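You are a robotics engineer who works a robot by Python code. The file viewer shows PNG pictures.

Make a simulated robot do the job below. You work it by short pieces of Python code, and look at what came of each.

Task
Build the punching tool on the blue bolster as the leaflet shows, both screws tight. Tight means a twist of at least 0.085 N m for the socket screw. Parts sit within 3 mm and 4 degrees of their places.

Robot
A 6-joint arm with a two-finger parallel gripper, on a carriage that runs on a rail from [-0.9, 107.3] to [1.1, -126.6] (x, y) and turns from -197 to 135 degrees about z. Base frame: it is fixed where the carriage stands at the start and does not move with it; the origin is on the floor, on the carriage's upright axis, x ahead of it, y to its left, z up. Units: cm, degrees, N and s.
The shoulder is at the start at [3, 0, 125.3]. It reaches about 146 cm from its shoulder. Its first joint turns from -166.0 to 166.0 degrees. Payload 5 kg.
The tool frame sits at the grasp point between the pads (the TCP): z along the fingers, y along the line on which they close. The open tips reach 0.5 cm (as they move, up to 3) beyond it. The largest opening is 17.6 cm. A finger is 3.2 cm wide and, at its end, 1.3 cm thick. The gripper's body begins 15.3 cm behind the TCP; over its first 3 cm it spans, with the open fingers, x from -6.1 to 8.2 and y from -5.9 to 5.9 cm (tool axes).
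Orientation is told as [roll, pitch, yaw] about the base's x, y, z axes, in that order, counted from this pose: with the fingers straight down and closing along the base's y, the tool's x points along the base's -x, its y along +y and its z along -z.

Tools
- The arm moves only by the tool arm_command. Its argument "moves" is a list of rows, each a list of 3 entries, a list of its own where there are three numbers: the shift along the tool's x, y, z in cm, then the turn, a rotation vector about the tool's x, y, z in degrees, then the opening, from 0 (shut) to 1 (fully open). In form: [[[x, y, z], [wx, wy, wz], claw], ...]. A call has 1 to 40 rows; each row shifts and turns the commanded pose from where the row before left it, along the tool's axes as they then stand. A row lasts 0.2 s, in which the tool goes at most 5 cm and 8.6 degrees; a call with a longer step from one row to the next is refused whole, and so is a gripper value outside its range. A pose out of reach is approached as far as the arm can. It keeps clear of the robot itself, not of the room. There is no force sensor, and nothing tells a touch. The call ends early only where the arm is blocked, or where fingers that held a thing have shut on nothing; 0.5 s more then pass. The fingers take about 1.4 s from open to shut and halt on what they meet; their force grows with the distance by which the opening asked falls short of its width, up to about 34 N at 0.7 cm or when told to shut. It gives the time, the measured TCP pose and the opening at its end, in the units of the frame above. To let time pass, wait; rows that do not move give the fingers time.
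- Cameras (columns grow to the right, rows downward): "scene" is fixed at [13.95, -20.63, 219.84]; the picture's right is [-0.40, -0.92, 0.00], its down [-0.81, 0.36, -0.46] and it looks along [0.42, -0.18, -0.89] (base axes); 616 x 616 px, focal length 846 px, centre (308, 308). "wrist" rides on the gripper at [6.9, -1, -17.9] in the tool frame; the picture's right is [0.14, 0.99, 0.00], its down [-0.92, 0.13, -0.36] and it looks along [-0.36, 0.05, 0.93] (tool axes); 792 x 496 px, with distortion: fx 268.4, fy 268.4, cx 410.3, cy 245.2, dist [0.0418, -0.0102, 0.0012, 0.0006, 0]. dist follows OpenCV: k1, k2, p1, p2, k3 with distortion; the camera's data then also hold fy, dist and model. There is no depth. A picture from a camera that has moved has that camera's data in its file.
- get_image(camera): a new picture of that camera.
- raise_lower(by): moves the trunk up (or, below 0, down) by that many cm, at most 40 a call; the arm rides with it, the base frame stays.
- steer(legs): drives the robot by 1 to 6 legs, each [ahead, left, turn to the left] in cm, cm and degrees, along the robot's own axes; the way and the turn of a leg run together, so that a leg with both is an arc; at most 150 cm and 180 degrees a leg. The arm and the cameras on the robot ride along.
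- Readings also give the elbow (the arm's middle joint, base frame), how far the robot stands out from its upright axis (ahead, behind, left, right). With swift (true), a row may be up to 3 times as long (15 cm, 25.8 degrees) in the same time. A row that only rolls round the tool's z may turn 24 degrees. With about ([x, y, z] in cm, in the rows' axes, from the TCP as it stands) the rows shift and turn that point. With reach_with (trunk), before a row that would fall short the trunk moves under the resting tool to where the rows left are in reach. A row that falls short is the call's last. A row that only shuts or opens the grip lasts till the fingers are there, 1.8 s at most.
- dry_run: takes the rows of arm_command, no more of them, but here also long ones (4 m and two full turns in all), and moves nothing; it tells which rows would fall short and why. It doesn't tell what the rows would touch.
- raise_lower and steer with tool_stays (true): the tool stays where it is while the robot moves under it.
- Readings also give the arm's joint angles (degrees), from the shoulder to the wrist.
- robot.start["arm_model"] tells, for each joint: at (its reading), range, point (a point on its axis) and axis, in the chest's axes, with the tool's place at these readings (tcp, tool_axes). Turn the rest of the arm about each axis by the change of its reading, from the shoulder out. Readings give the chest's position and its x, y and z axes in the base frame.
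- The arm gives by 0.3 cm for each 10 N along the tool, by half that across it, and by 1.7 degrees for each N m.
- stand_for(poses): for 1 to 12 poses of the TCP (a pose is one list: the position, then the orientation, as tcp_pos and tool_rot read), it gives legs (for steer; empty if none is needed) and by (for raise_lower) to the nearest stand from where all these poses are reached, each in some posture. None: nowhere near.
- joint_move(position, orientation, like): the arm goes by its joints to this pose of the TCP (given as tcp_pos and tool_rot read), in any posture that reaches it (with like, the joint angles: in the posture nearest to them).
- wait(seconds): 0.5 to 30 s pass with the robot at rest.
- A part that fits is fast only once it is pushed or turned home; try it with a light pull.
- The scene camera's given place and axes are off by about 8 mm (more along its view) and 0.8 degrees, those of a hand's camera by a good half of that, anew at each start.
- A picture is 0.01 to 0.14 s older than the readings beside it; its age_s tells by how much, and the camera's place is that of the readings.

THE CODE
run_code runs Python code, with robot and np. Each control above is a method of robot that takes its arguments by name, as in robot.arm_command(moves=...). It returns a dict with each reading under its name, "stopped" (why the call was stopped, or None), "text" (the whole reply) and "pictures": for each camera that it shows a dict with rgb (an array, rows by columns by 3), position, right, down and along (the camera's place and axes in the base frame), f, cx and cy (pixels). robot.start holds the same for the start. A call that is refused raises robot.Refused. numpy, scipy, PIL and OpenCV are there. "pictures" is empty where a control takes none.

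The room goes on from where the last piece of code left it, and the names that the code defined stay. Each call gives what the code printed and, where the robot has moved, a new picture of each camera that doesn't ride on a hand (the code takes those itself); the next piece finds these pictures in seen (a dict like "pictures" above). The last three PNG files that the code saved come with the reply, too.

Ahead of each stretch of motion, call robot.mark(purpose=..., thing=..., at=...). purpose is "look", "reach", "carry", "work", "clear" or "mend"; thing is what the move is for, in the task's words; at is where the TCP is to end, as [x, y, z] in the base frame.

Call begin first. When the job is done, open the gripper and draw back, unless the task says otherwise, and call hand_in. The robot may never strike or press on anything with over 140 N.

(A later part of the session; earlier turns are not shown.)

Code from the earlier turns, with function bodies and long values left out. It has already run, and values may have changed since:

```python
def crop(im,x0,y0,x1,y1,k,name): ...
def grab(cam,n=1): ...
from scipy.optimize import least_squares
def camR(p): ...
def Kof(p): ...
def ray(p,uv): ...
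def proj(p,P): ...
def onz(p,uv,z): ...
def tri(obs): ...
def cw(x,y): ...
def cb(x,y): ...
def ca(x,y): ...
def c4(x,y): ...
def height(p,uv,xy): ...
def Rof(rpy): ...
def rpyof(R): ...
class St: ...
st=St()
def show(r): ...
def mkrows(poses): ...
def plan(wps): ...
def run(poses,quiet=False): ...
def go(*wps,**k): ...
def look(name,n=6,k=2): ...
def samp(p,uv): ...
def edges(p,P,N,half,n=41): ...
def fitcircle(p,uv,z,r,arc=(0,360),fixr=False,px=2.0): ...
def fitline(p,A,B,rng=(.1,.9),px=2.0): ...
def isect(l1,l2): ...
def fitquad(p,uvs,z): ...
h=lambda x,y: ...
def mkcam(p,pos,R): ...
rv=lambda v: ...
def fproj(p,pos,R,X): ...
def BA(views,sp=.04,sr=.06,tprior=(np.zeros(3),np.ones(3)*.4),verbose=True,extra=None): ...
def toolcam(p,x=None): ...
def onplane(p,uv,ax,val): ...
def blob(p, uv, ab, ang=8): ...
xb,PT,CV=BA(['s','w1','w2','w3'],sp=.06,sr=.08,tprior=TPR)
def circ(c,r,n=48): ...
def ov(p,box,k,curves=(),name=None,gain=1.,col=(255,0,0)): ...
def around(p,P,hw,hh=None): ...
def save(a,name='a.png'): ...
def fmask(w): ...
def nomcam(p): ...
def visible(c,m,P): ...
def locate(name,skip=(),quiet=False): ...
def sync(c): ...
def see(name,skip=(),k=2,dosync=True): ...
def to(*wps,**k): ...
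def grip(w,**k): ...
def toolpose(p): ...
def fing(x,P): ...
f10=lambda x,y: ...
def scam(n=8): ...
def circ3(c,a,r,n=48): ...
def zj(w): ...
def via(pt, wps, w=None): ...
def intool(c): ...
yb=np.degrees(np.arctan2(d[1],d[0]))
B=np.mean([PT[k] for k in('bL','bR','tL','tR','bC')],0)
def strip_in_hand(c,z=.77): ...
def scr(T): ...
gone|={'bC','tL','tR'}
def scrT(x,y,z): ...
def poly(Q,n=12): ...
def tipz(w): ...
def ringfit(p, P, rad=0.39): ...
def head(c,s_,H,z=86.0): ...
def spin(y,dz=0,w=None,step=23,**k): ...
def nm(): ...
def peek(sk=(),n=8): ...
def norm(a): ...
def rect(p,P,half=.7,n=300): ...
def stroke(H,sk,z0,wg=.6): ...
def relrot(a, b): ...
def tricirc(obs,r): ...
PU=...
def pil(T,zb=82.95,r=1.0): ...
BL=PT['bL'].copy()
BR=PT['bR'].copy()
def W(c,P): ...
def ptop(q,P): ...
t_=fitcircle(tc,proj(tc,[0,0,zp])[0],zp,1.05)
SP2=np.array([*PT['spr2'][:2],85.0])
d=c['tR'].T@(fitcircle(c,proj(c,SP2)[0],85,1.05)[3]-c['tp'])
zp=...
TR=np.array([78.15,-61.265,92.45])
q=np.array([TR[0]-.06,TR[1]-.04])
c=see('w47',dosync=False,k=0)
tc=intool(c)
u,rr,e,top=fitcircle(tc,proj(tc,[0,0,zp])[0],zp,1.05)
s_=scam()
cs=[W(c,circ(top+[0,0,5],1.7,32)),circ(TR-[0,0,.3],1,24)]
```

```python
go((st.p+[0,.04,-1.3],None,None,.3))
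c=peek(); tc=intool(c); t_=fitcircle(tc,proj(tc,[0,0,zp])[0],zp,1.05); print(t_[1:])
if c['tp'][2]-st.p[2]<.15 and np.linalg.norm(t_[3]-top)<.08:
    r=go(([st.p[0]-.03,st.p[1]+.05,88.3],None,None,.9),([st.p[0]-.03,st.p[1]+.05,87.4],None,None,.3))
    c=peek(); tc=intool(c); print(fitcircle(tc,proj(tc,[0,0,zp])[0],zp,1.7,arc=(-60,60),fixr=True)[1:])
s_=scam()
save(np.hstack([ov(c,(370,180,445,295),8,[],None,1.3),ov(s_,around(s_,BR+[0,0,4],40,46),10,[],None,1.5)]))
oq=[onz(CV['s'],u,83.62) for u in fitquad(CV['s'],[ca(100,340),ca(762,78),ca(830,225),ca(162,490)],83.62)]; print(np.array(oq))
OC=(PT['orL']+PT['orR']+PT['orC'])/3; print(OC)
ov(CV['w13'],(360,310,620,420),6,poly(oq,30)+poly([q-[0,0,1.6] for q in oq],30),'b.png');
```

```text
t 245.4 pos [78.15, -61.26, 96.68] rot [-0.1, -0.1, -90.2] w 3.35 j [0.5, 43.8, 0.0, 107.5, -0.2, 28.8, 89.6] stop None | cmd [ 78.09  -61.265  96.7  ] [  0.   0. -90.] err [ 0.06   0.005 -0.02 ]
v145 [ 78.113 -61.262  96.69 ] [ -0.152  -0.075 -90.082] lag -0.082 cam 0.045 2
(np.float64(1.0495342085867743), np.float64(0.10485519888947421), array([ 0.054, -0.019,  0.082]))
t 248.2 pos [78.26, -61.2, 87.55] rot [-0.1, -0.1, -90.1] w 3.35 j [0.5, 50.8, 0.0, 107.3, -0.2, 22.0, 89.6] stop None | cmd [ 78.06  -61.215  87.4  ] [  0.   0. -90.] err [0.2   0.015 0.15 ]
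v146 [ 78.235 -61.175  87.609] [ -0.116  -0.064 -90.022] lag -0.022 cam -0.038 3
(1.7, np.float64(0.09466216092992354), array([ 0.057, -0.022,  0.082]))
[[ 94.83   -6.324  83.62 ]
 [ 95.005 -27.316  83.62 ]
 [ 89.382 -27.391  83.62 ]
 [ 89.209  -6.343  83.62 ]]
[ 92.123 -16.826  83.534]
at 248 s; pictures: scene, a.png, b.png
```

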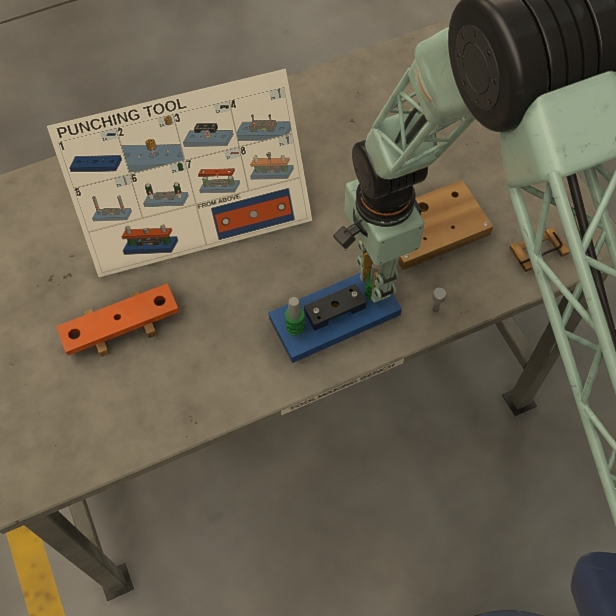

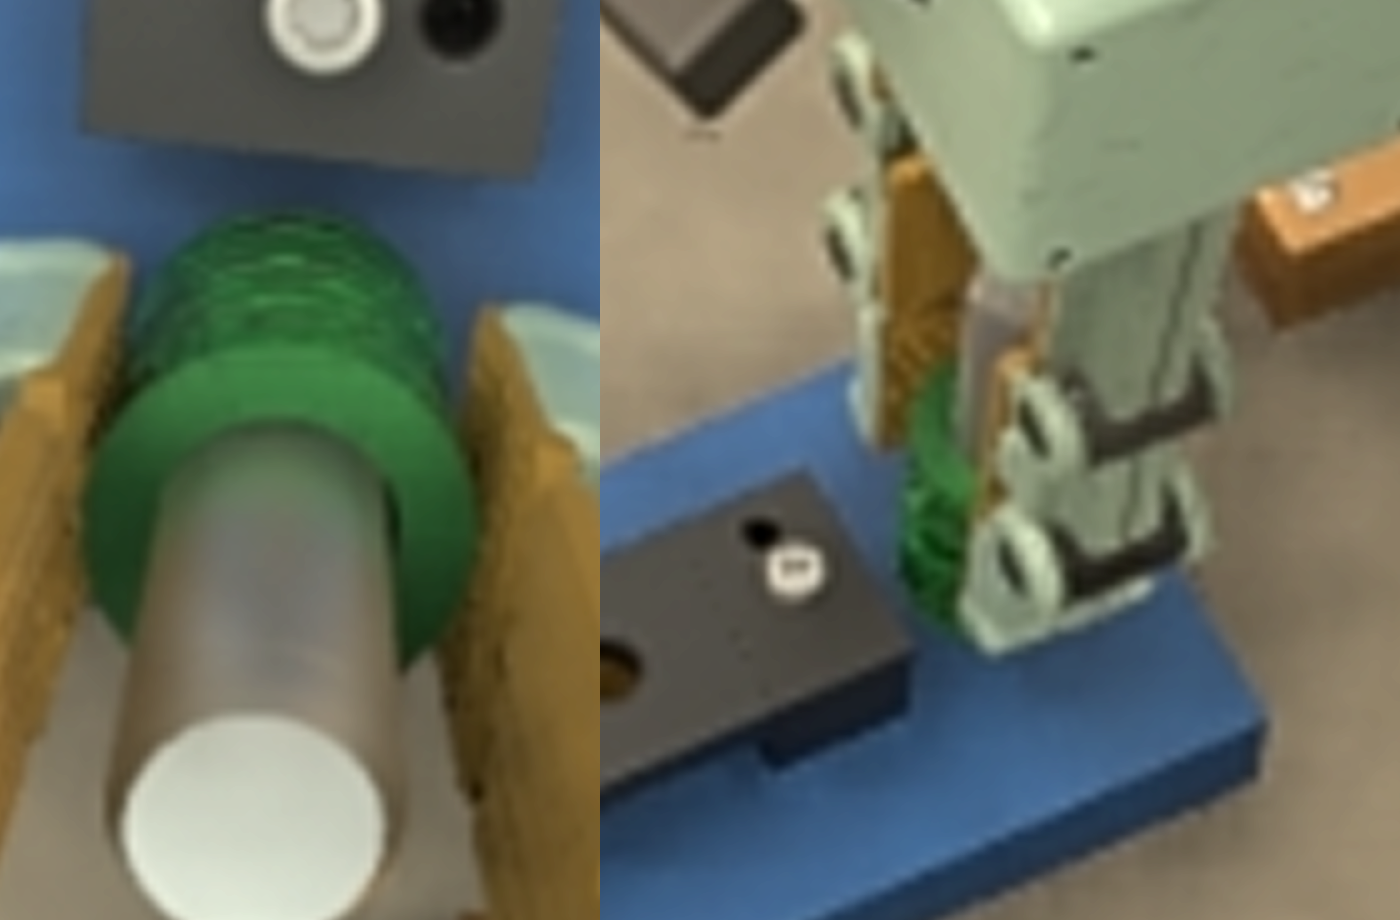

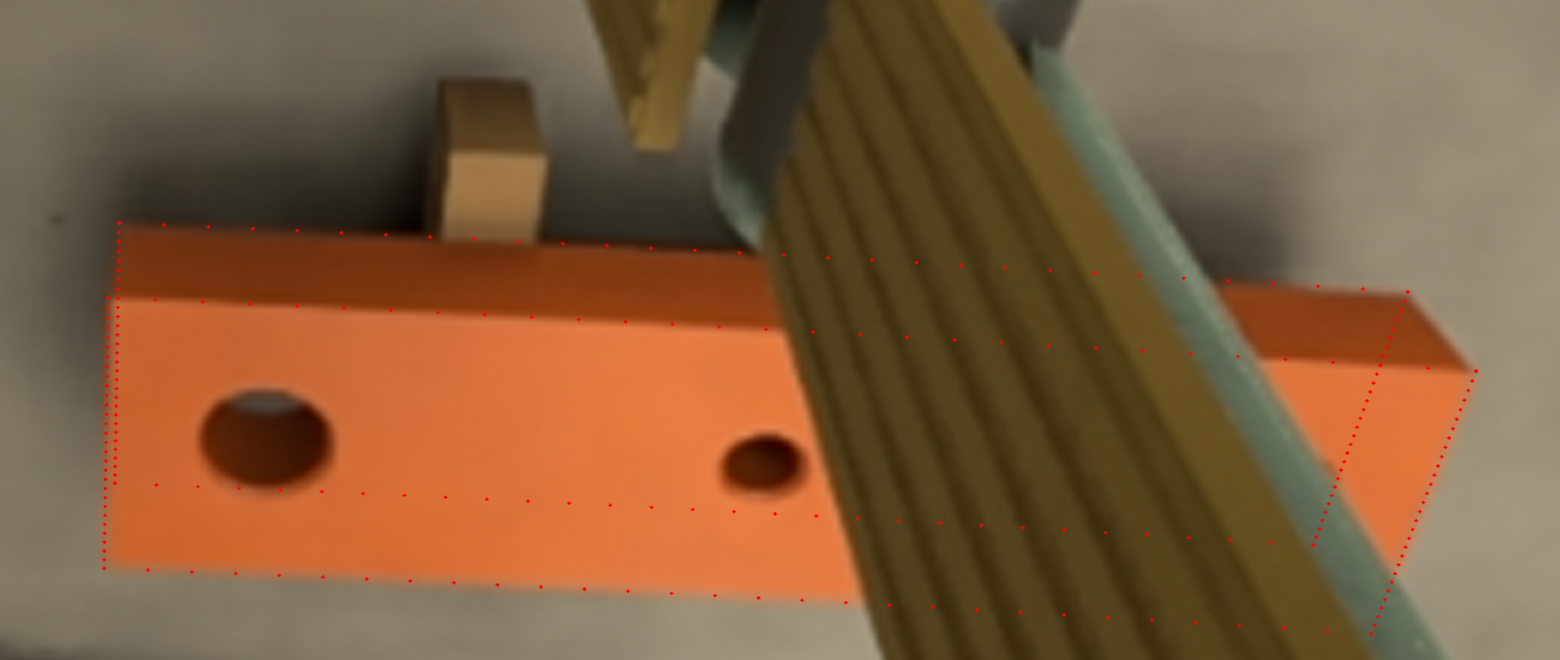

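```python
robot.mark(purpose='clear',thing='second green spring',at=[BR[0],BR[1],96.5])
grip(4.8,quiet=True)
yo=-89.52; OC=np.array([92.11,-16.835,83.62])
robot.mark(purpose='reach',thing='orange top plate',at=[OC[0],OC[1],84])
go(([st.p[0],st.p[1],95.6],None,None,2.8),([st.p[0]+.8,st.p[1]+2.5,97],None,7.4,3.5),([85.5,-38,96.6],yo,7.4,4.5),([OC[0]-.8,OC[1]-2,91],yo,None,4.5),([OC[0]-.08,OC[1],88.5],yo,None,2),([OC[0]-.08,OC[1],87.4],yo,None,1.2))
c=peek(); d=c['tR'].T@(OC-c['tp']); print(d)
if abs(d[0])<.5 and abs(d[1])<.4:
    go((st.p+[.6*d[1],.6*d[0],84.0-st.p[2]],None,None,1.1))
    c=see('w48',dosync=False); print(c['tR'].T@(OC-c['tp']))
s_=scam(10); TL=ptop(s_,BL);TR=ptop(s_,BR)
```

```text
t 253.3 pos [92.13, -16.8, 87.34] rot [-0.2, -0.1, -89.6] w 7.4 j [-26.3, 65.2, 0.0, 66.5, -0.2, 48.6, 115.9] stop None | cmd [ 92.03  -16.835  87.4  ] [  0.     0.   -89.52] err [ 0.1    0.035 -0.06 ]
v147 [ 92.131 -16.763  87.366] [ -0.168  -0.144 -89.568] lag -0.048 cam -0.059 3
[-0.062 -0.01   3.746]
t 254.5 pos [92.13, -16.81, 83.8] rot [-0.1, 0.0, -89.6] w 7.4 j [-26.3, 67.2, 0.0, 66.2, -0.1, 46.7, 115.8] stop None | cmd [ 92.024 -16.872  84.   ] [  0.     0.   -89.52] err [ 0.106  0.062 -0.2  ]
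w48 tool [ 92.114 -16.763  83.94 ] [ -0.106  -0.055 -89.552] corr [-0.016  0.047  0.14  -0.     0.     0.005] {'orC': 0.21, 'orL': 0.18, 'orR': 0.03}
[-0.072 -0.004  0.32 ]
top 1.013 0.52 [ 77.274 -45.236  92.45 ]
top 0.83 0.09 [ 78.219 -61.215  92.45 ]
at 254 s; pictures: scene, w.png
```

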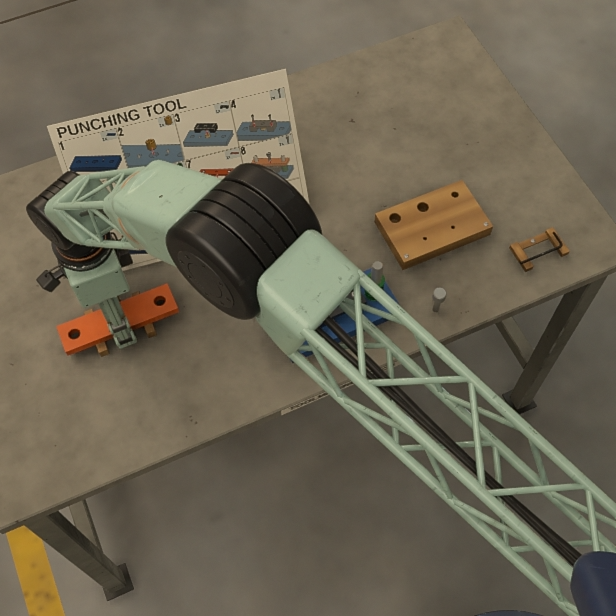

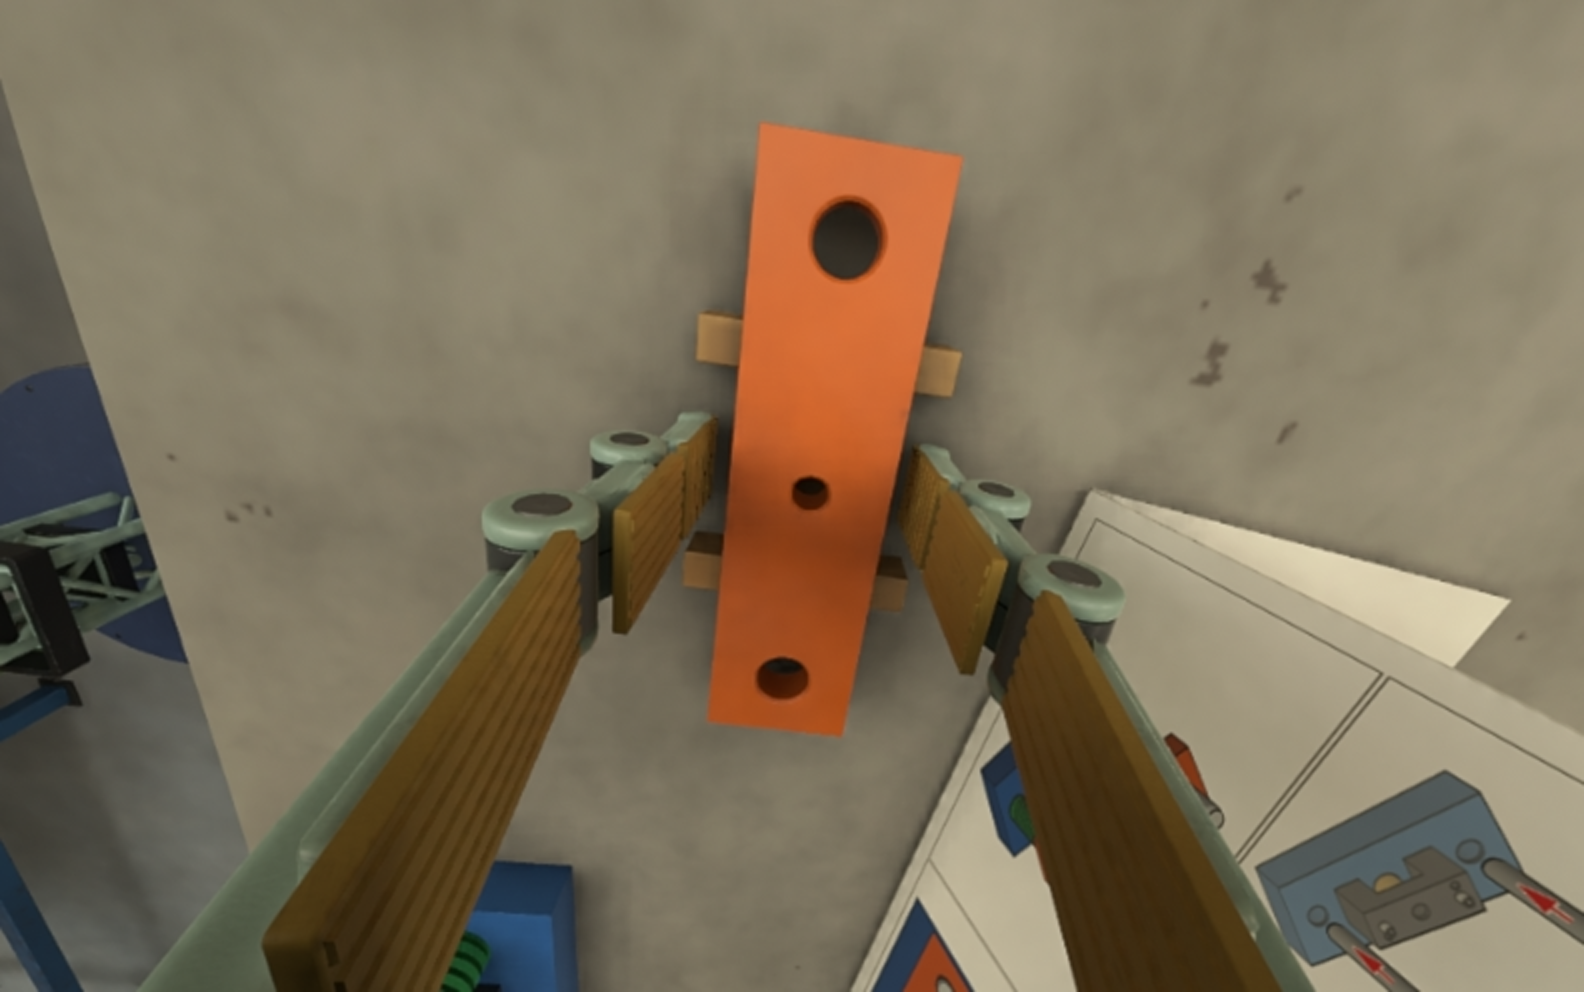

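```python
grip(4.7); gone|={'orC','orL','orR'}
def plate_in_hand(c,z=.32):
    tc=intool(c); M=np.array([[10.5,2.8,0],[10.5,-2.8,0],[-10.5,-2.8,0],[-10.5,2.8,0]]); C=M+[-.07,0,z]
    Ls=[fitline(tc,C[i],C[(i+1)%4]) for i in range(4)]; U=np.array([proj(tc,isect(Ls[i-1],Ls[i]))[0] for i in range(4)])
    o=least_squares(lambda d:(proj(tc,M@rv(d[3:]).T+d[:3])-U).ravel(),[0,0,z,0,0,0]); print('plate',o.x,np.abs(o.fun).max()); return o.x
x0=plate_in_hand(peek())
robot.mark(purpose='carry',thing='orange top plate',at=[B[0],B[1],89.4])
go((st.p+[0,0,1.5],None,None,.75)); x1=plate_in_hand(peek())
if np.abs(x1-x0)[:3].max()<.15 and abs(x1[4]-x0[4])<1:
    q=np.array([B[0]-.07,B[1]+.07])
    go(([91.5,-18,89.5],yo,None,2.3),([89.5,-23,94.5],yo,None,3),([87,-29.5,96.8],yo,None,3.5),([q[0]+1.2,q[1]+3,96.8],yb,None,3.5),([q[0],q[1],96.2],yb,None,1.7),([q[0],q[1],95.1],yb,None,.55))
    c=see('w49',dosync=False,skip=['dR','dL']); x1=plate_in_hand(c)
```

```text
t 255.2 pos [92.15, -16.81, 83.79] rot [-0.1, 0.0, -89.6] w 5.57 j [-26.3, 67.2, 0.0, 66.3, -0.1, 46.6, 115.8] stop None | cmd [ 92.024 -16.872  84.   ] [  0.     0.   -89.52] err [ 0.126  0.062 -0.21 ]
v148 [ 92.15 -16.81  83.79] [ -0.097  -0.05  -89.559] lag -0.039 cam 0.003 0
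plate [-0.07  -0.009  0.323 -0.012  0.026 -0.049] 0.08438313152788623
t 256.0 pos [92.0, -16.73, 85.4] rot [-0.1, 0.0, -89.6] w 5.57 j [-26.3, 66.2, 0.0, 66.7, -0.1, 47.2, 115.8] stop None | cmd [ 92.024 -16.872  85.5  ] [  0.     0.   -89.52] err [-0.024  0.142 -0.1  ]
v149 [ 92.   -16.73  85.4 ] [ -0.146  -0.05  -89.608] lag -0.088 cam -0.096 0
plate [-0.063 -0.011  0.316 -0.154  0.062 -0.033] 0.07484444965533044
t 260.2 pos [78.02, -53.05, 94.89] rot [0.1, -0.4, -88.0] w 5.57 j [-5.9, 45.1, 0.0, 107.5, -0.8, 27.4, 94.4] stop None | cmd [ 77.813 -53.146  95.1  ] [  0.      0.    -88.084] err [ 0.207  0.096 -0.21 ]
w49 tool [ 77.987 -53.074  94.955] [  0.016  -0.352 -88.002] corr [-0.033 -0.024  0.065  0.027  0.04  -0.037] {'wh1': 0.14, 'wh2': 0.1, 'wh3': 0.16, 'b_fl': 0.13, 'b_nl': 0.61}
plate [-0.08  -0.016  0.298 -0.188  0.234 -0.022] 0.021094447529463878
at 260 s; pictures: scene, w.png
```

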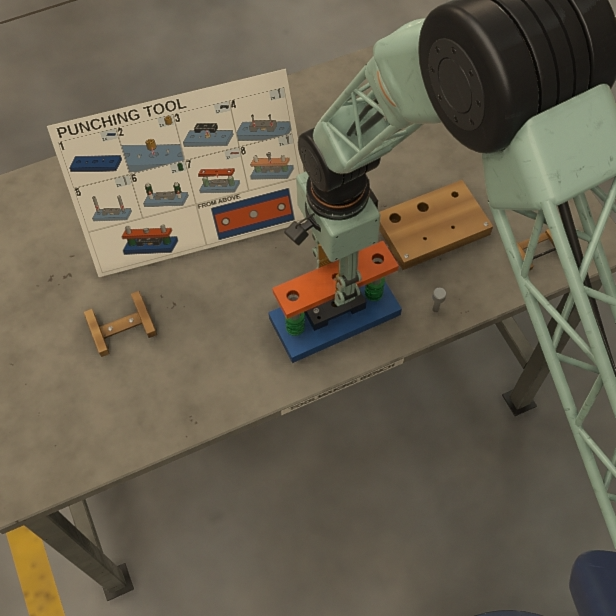

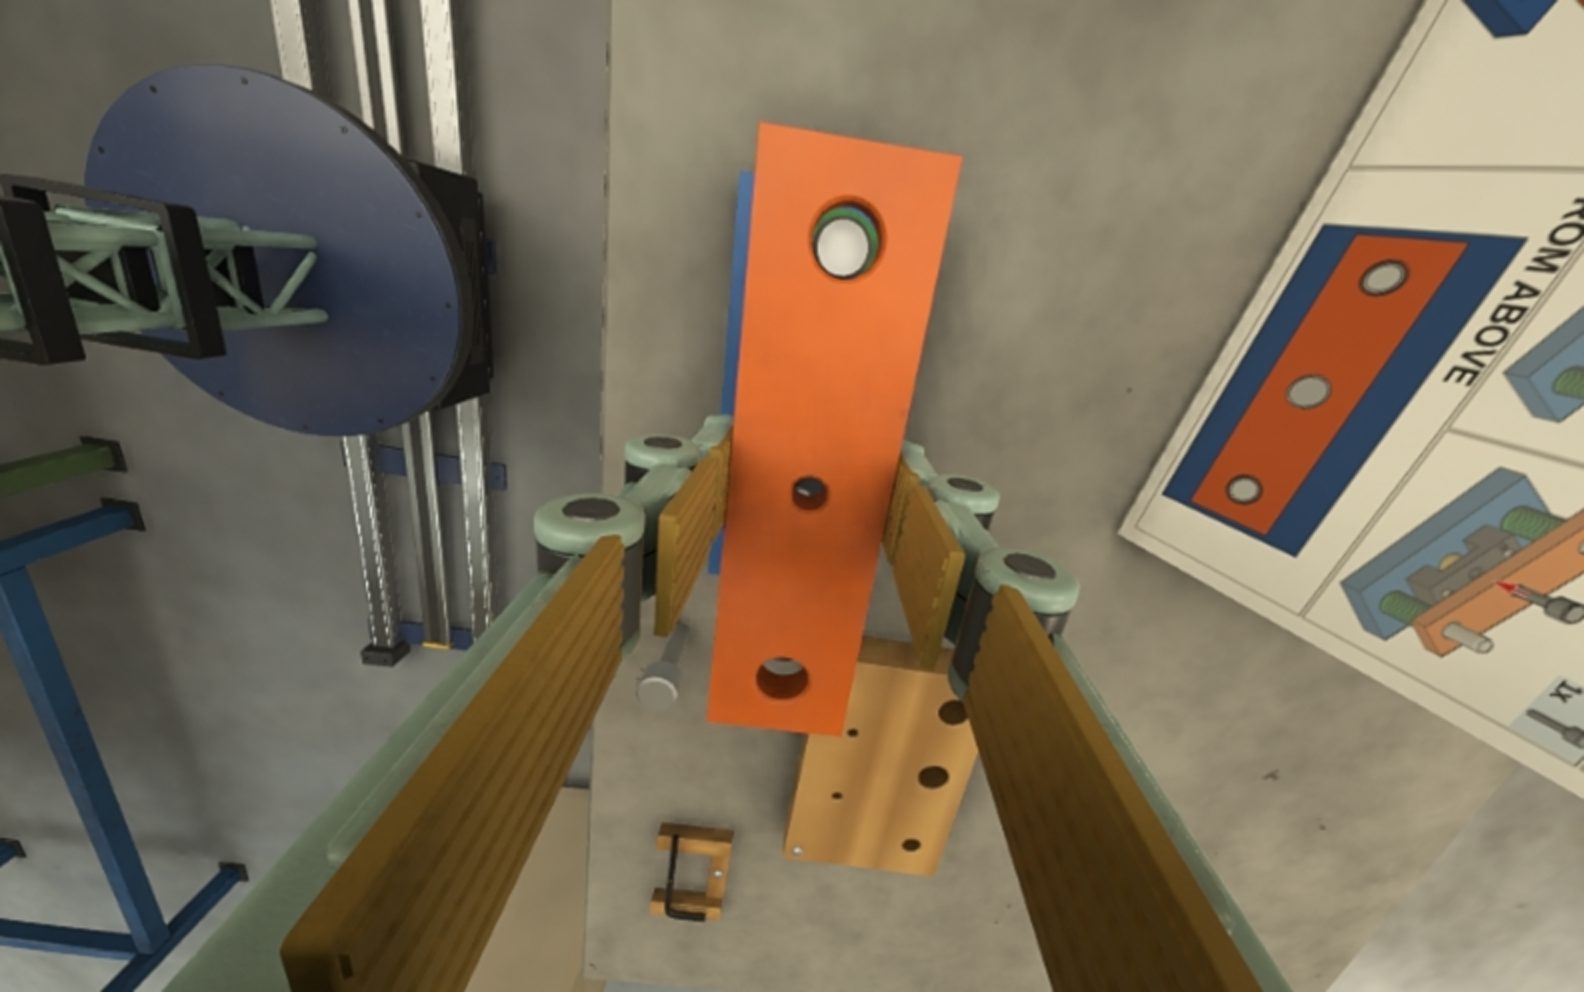

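```python
tc=intool(c); zt=(c['tR'].T@(np.array([BL[0],BL[1],92.45])-c['tp'])); u,rr,e,pl=fitcircle(tc,proj(tc,zt)[0],zt[2],.825); print('pillar in tool',pl,rr,e,W(c,pl))
hb=np.array([[8,0,1.6],[-8,0,1.6]])@rv(x1[3:]).T+x1[:3]; print(hb,W(c,hb),TR)
print(fitcircle(tc,proj(tc,hb[0])[0],hb[0][2],1.04,px=1.2)[1:])
save(np.hstack([ov(tc,around(tc,q,26),15,[circ(q,1.04,24)]) for q in hb]))
```

```text
pillar in tool [ 7.864 -0.04   2.456] 0.8301639577391878 0.05239184724960803 [[ 77.673 -45.231  92.45 ]]
[[ 7.926 -0.014  1.865]
 [-8.074 -0.007  1.93 ]] [[ 77.697 -45.164  93.041]
 [ 78.262 -61.154  93.074]] [ 78.219 -61.215  92.45 ]
(np.float64(1.0417017691281276), np.float64(0.08907669722939089), array([ 7.947, -0.007,  1.865]))
at 260 s; pictures: a.png
```

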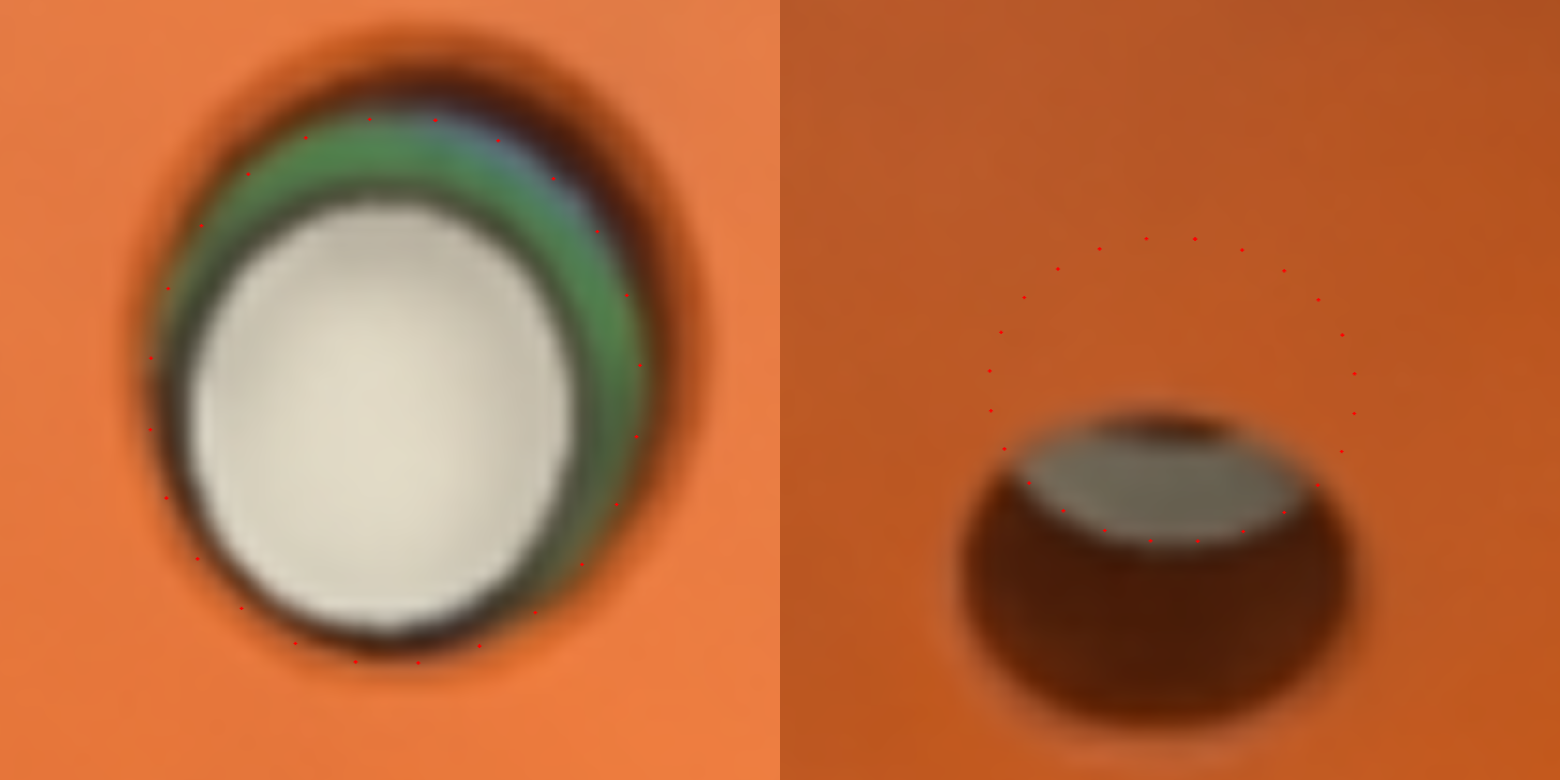

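```python
go((st.p+[-.03,-.04,-.4],None,None,.2),(st.p+[-.03,-.04,-1.3],None,None,.25))
c=peek(['dR','dL']); x2=plate_in_hand(c)
if c['tp'][2]-st.p[2]<.12 and abs(x2[4]-x1[4])<.6:
    go(([st.p[0],st.p[1],92],None,None,.5)); c=peek(['dR','dL']); x2=plate_in_hand(c)
    if c['tp'][2]-st.p[2]<.15 and abs(x2[4]-x1[4])<.6:
        go(([st.p[0],st.p[1],89.9],None,None,.55),([st.p[0],st.p[1],89.15],None,None,.3)); c=peek(['dR','dL']); x2=plate_in_hand(c)
crop(c['rgb'],0,0,792,496,2,'w.png')
s_=scam(); ov(s_,around(s_,B+[0,0,4],80,65),8,[],'a.png',1.3);
```

```text
t 261.9 pos [77.99, -53.12, 93.71] rot [0.0, -0.3, -88.1] w 5.57 j [-5.8, 46.0, 0.0, 107.6, -0.8, 26.4, 94.3] stop None | cmd [ 77.783 -53.186  93.8  ] [  0.      0.    -88.084] err [ 0.207  0.066 -0.09 ]
v150 [ 77.967 -53.196  93.734] [  0.009  -0.349 -87.953] lag 0.132 cam 0.124 5
plate [-0.078 -0.015  0.298 -0.098  0.191 -0.021] 0.010018638038275185
t 263.0 pos [77.77, -53.25, 91.92] rot [0.1, -0.3, -88.1] w 5.57 j [-5.7, 47.3, 0.0, 107.8, -0.7, 24.8, 94.2] stop None | cmd [ 77.783 -53.186  92.   ] [  0.      0.    -88.084] err [-0.013 -0.064 -0.08 ]
v151 [ 77.862 -53.233  91.969] [  0.107  -0.273 -87.915] lag 0.169 cam 0.24 5
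plate [-0.078 -0.013  0.296 -0.141  0.2   -0.024] 0.0757009906809003
t 264.7 pos [78.02, -53.18, 89.35] rot [0.1, -0.4, -88.0] w 5.57 j [-5.8, 49.4, 0.0, 107.5, -1.0, 23.1, 94.6] stop None | cmd [ 77.783 -53.186  89.15 ] [  0.      0.    -88.084] err [0.237 0.006 0.2  ]
v152 [ 77.886 -53.205  89.386] [ -0.025  -0.324 -87.959] lag 0.125 cam 0.173 5
plate [-0.083 -0.012  0.296 -0.306  0.395 -0.034] 0.09521270536748716
at 265 s; pictures: scene, w.png, a.png
```

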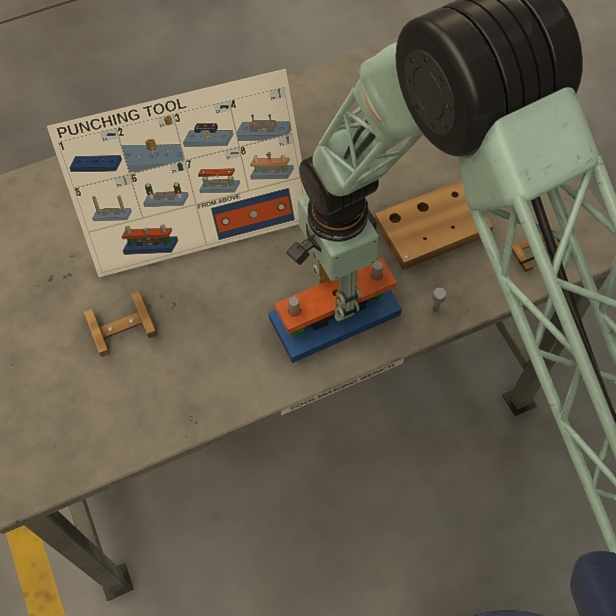

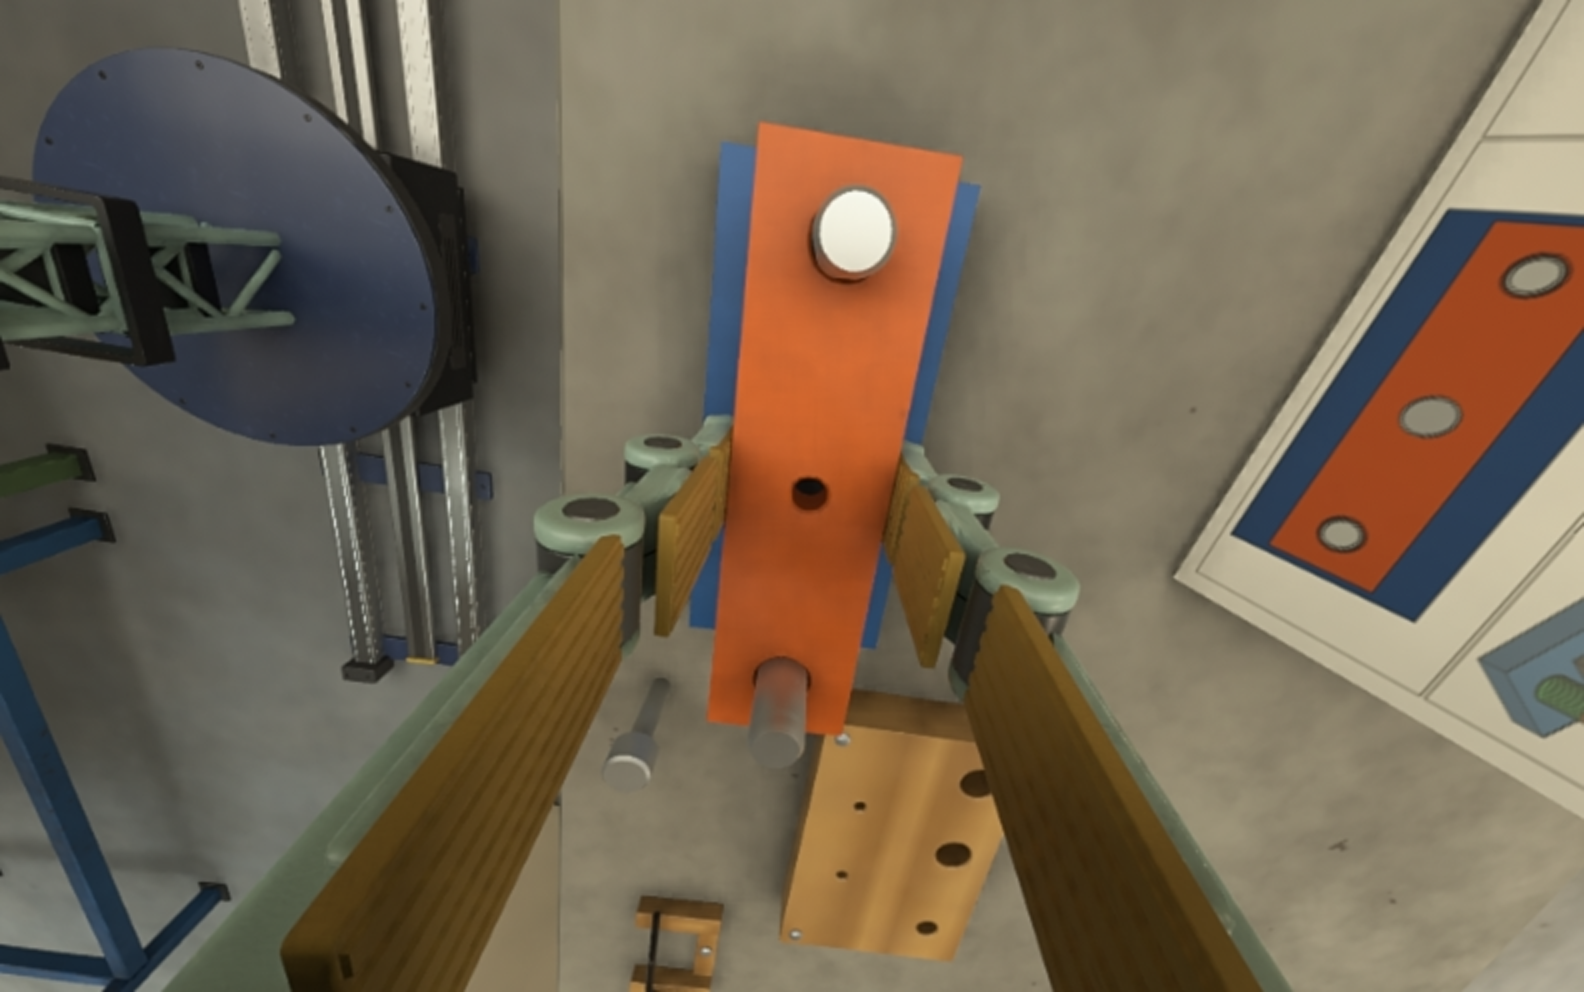

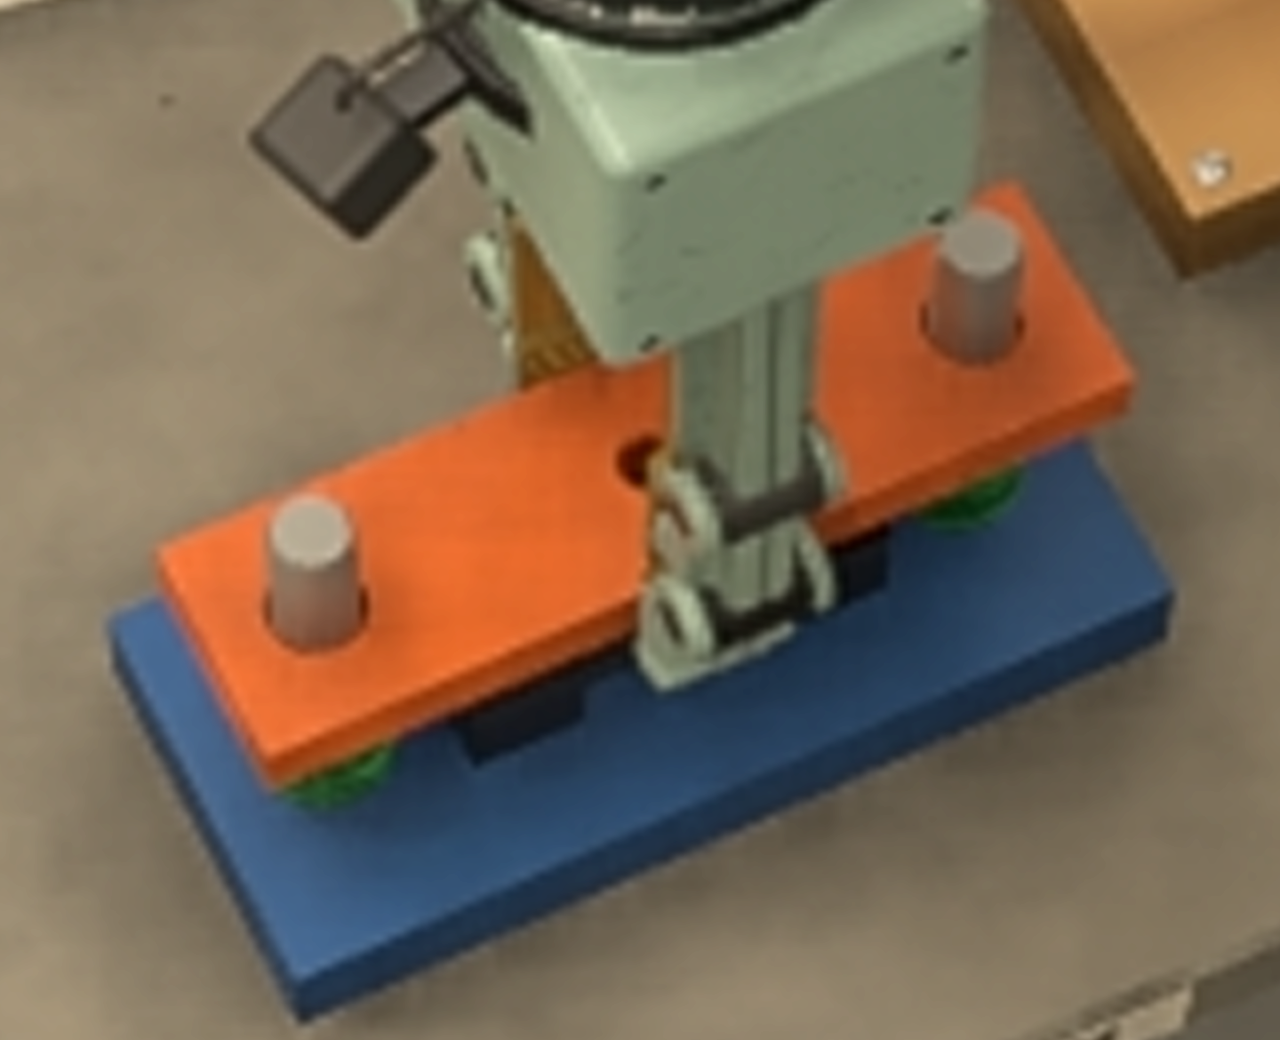

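```python
robot.mark(purpose='clear',thing='orange top plate',at=[B[0],B[1],96.5])
go(([st.p[0],st.p[1],89.35],None,None,1),quiet=True); grip(7.2,quiet=True)
c=peek(['dR','dL']); x2=plate_in_hand(c); PC=W(c,x2[:3])[0]; print(PC)
gone|={'dR','dL'}
PU=np.array([71.67,-70.72,86.3])
robot.mark(purpose='reach',thing='punch',at=[PU[0],PU[1],87.6])
go(([st.p[0],st.p[1],93.5],None,None,2.2),([st.p[0]-.6,st.p[1]-1.5,96.8],None,4,3.7),([72.8,-67.5,96.5],-90,4,4.2),([PU[0]-.1,PU[1]+.2,94],-90,None,4),([PU[0]-.12,PU[1],90],-90,None,1.4))
c=see('w50',dosync=False); tc=intool(c); zp=c['tp'][2]-86.3; print(c['tR'].T@(PU-c['tp']),fitcircle(tc,proj(c,PU)[0],zp,1.055)[1:])
cs=[circ(PU-[0,0,.12],1.2,24),circ(PU-[0,0,1.4],1.2,24),circ([PU[0],PU[1],80.1],.56,16)]
save(np.hstack([ov(CV[v],around(CV[v],PU-[0,0,2.5],60,35),7,cs,None,1.3) for v in('w5','w21')]))
```

```text
v153 [ 77.877 -53.155  89.297] [ -0.106  -0.245 -87.924] lag 0.16 cam 0.237 7
plate [-0.098 -0.     0.194 -0.252  0.314 -0.021] 0.10341199656545541
[ 77.88  -53.254  89.103]
t 268.7 pos [71.67, -70.7, 90.06] rot [-0.1, 0.0, -90.2] w 4.02 j [8.6, 46.7, 0.0, 115.4, 0.0, 18.0, 81.4] stop None | cmd [ 71.55 -70.72  90.  ] [  0.   0. -90.] err [0.12 0.02 0.06]
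w50 tool [ 71.706 -70.792  89.922] [ -0.113   0.046 -90.083] corr [ 0.036 -0.092 -0.138  0.003  0.094  0.036] {'wp1': 0.12, 'wp2': 0.13, 'b_fr': 0.11, 'b_nr': 0.14}
[ 0.069 -0.029  3.622] (np.float64(1.0539620054419425), np.float64(0.07157050278099657), array([ 0.038, -0.053,  3.622]))
at 269 s; pictures: scene, w.png, a.png
```

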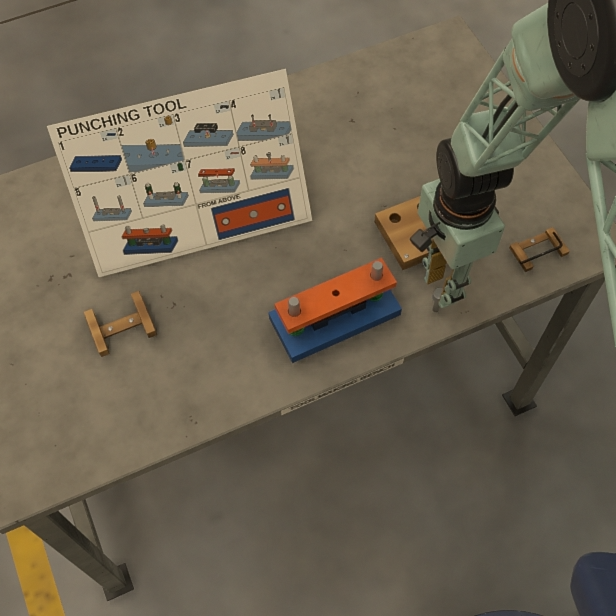

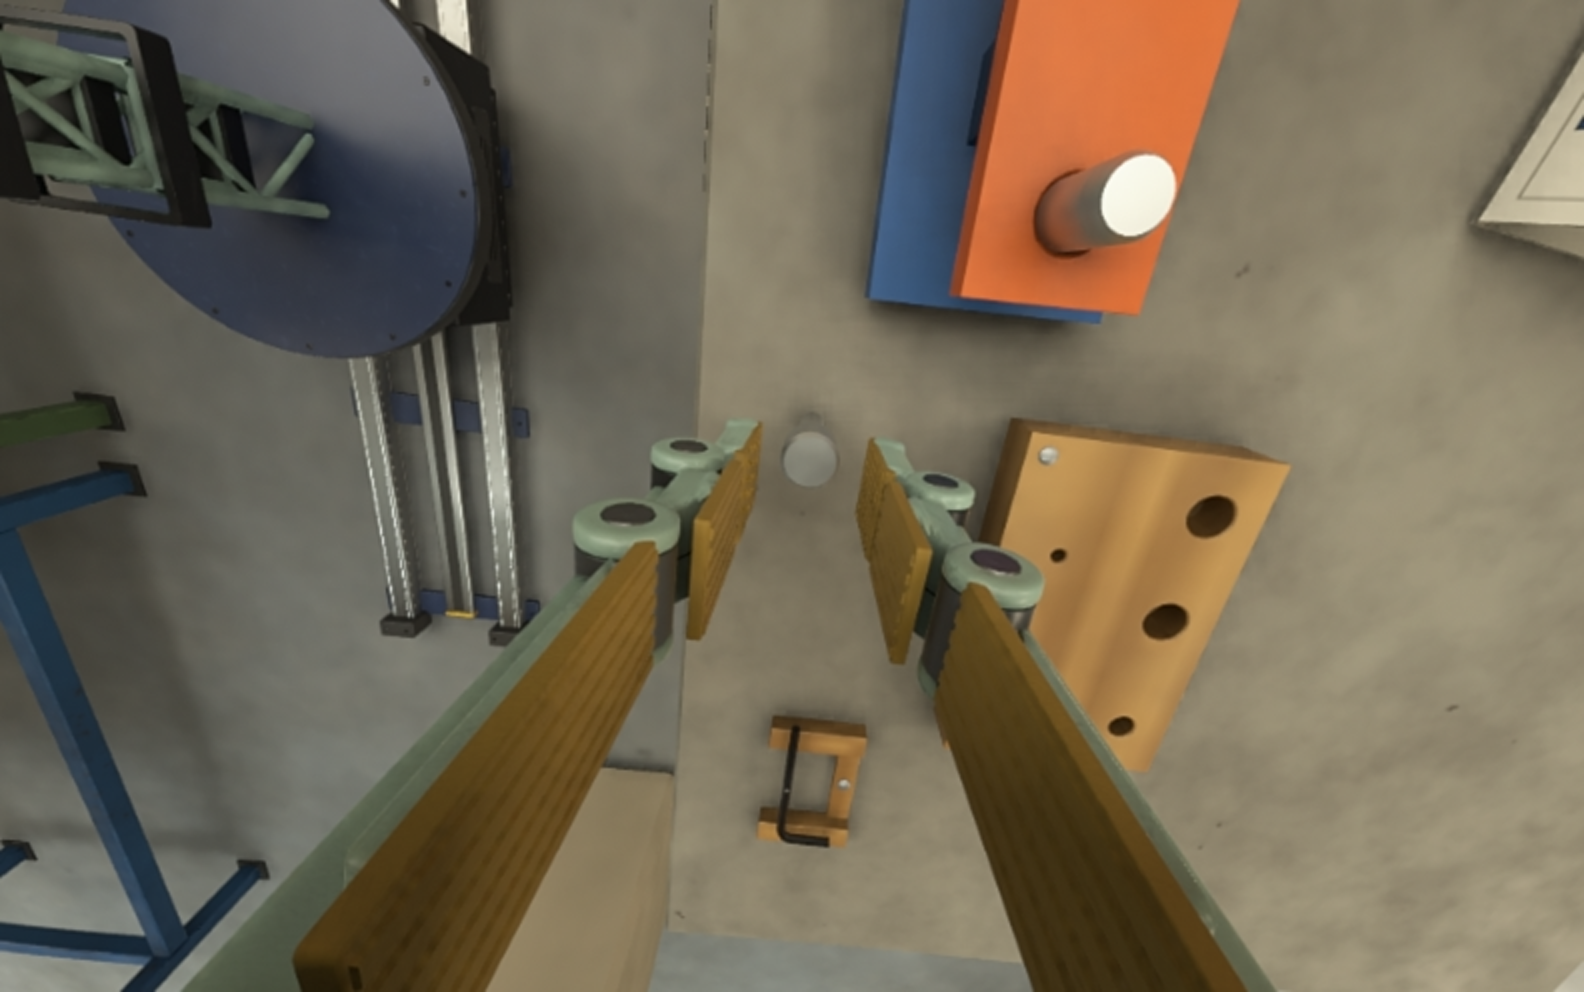

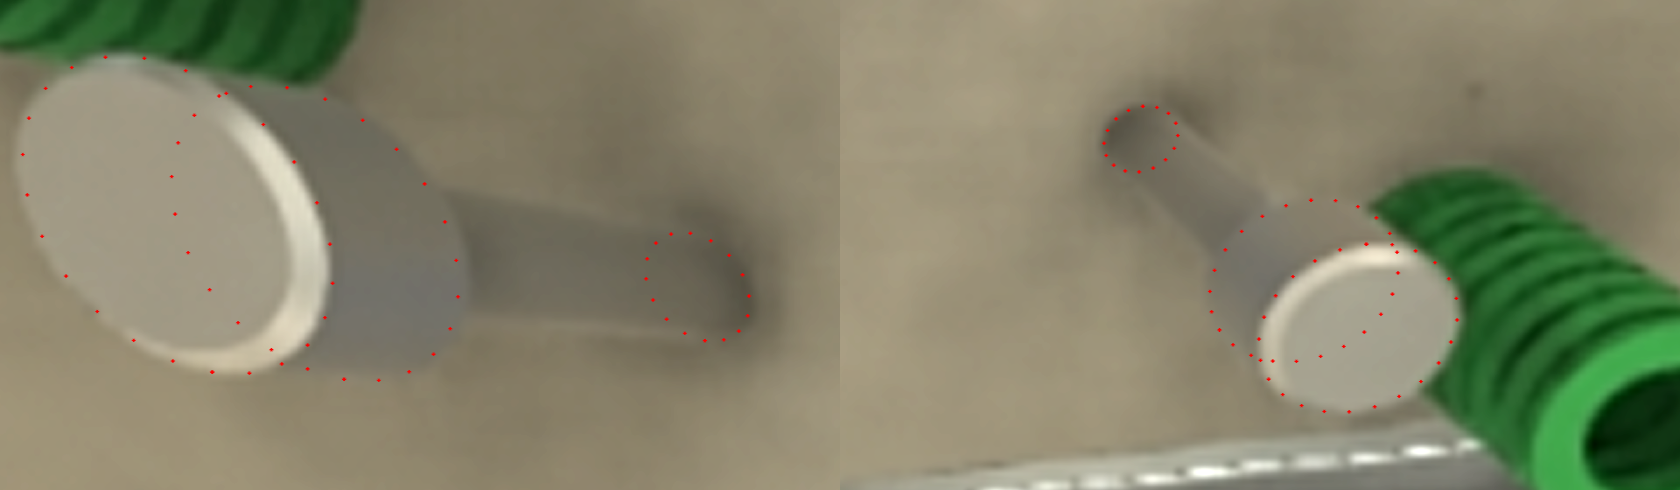

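```python
go(([st.p[0]-.04,st.p[1]+.02,87.68],None,3.3,.8))
c=peek(); tc=intool(c); zp=c['tp'][2]-86.3; d=fitcircle(tc,proj(c,PU)[0],zp,1.055); print(d[1:]); d=d[3]
if abs(d[1])<.13 and abs(d[0])<.3:
    grip(2.0); c2=peek(); tc=intool(c2); top=fitcircle(tc,proj(tc,d)[0],zp,1.055); print(top[1:]); top=top[3]
    save(np.hstack([ov(intool(q),(370,195,445,270),10,[circ(top+[0,0,6.2],.56,16)],None,1.3) for q in(c,c2)]))
```

```text
t 269.6 pos [71.72, -70.66, 87.64] rot [-0.1, 0.0, -90.2] w 3.31 j [8.5, 48.7, 0.0, 115.2, 0.0, 16.3, 81.5] stop None | cmd [ 71.51 -70.7   87.68] [  0.   0. -90.] err [ 0.21  0.04 -0.04]
v154 [ 71.759 -70.695  87.552] [ -0.182   0.064 -90.098] lag -0.098 cam -0.136 4
(np.float64(1.0598649673850422), np.float64(0.06263463868572373), array([-0.075, -0.112,  1.252]))
t 270.6 pos [71.72, -70.66, 87.67] rot [-0.1, 0.0, -90.2] w 2.34 j [8.5, 48.7, 0.0, 115.2, 0.0, 16.3, 81.6] stop None | cmd [ 71.51 -70.7   87.68] [  0.   0. -90.] err [ 0.21  0.04 -0.01]
v155 [ 71.757 -70.688  87.594] [ -0.184   0.067 -90.086] lag -0.086 cam -0.122 5
(np.float64(1.0550621979483372), np.float64(0.06448360272220828), array([-0.071,  0.008,  1.252]))
at 271 s; pictures: scene, a.png
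```

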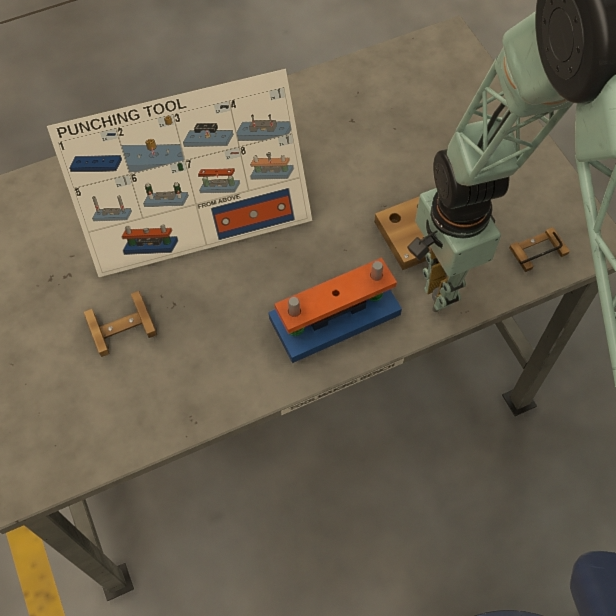

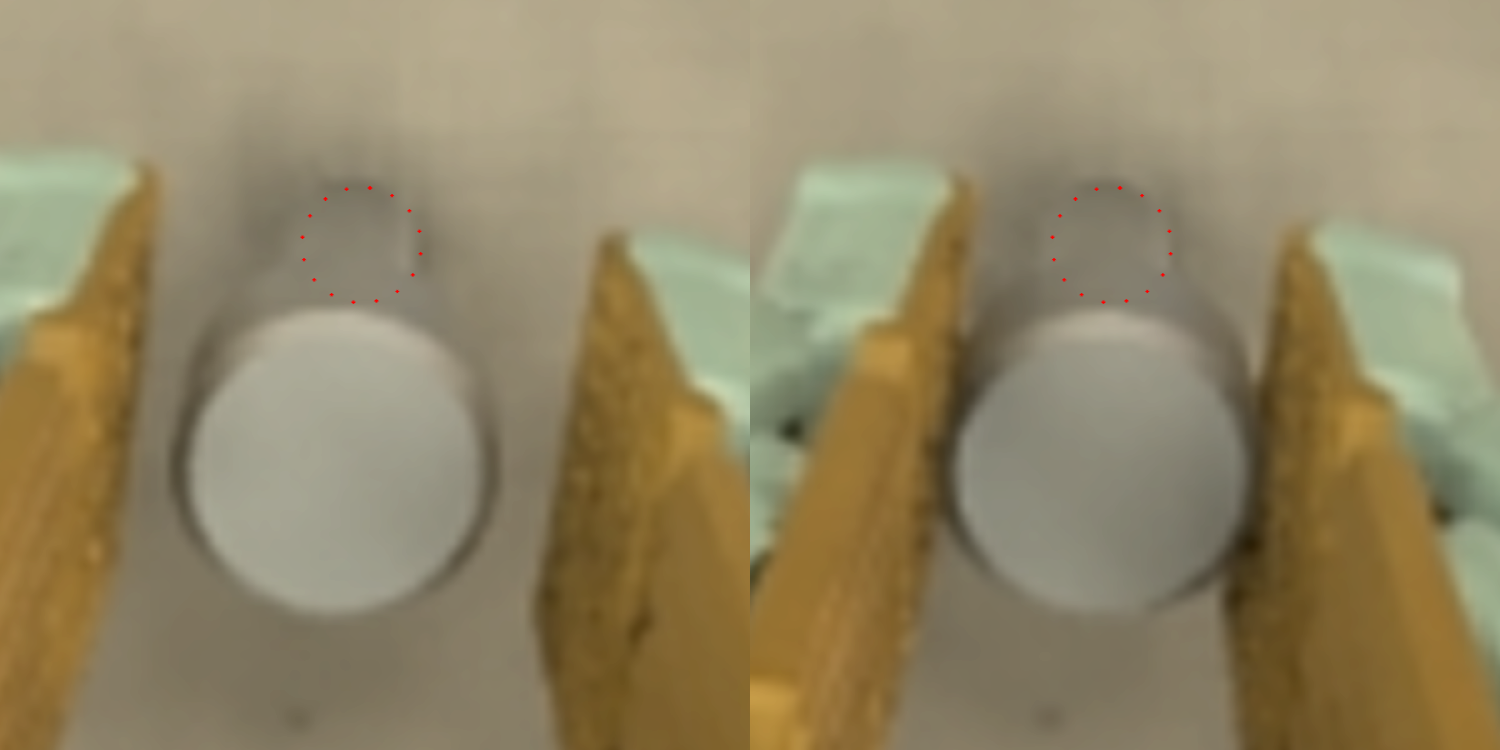

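```python
s_=scam(10); PCs=fitcircle(s_,proj(s_,PC)[0],89.0,.62); print(PCs[1:],PC)
robot.mark(purpose='carry',thing='punch',at=[PC[0],PC[1],92])
q=np.array([PC[0]-.13,PC[1]+.07])
go((st.p+[0,0,1.5],None,None,1.5),([71.4,-70.3,95],None,None,2.5),([71.5,-68,98.3],None,None,2.5),([73.5,-57.5,98.7],None,None,3),([q[0]-.6,q[1]-.6,98.6],None,None,2.5),([q[0],q[1],98.1],None,None,1.2),([q[0],q[1],97.2],None,None,.45))
c=see('w51',dosync=False); print(c['tR'].T@(PC-c['tp']))
tc=intool(c); t_=fitcircle(tc,proj(tc,top)[0],zp,1.055); print(t_[1:])
s_=scam(); cs=[W(c,circ(t_[3]+[0,0,6.2],.56,16))]
save(np.hstack([ov(c,(380,195,440,265),12,cs,None,1.2),ov(s_,around(s_,PC+[0,0,1],15),28,cs,None,1.3)]))
```

```text
(np.float64(0.6240263218497564), np.float64(0.09523772121128833), array([ 77.91 , -53.207,  89.   ])) [ 77.88  -53.254  89.103]
t 274.2 pos [77.74, -53.28, 97.18] rot [-0.2, 0.1, -90.2] w 2.34 j [-5.5, 43.5, 0.0, 107.4, 0.1, 29.3, 95.4] stop None | cmd [ 77.75  -53.184  97.2  ] [  0.   0. -90.] err [-0.01  -0.096 -0.02 ]
w51 tool [ 77.801 -53.28   97.196] [ -0.129   0.065 -90.112] corr [ 0.061 -0.     0.016 -0.059 -0.051  0.055] {'wh2': 0.08, 'b_fl': 0.43, 'b_nl': 0.16}
[0.017 0.097 8.093]
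(np.float64(1.0796528438879711), np.float64(0.29506215835274885), array([-0.116,  0.009,  1.252]))
at 274 s; pictures: scene, w.png, a.png
```

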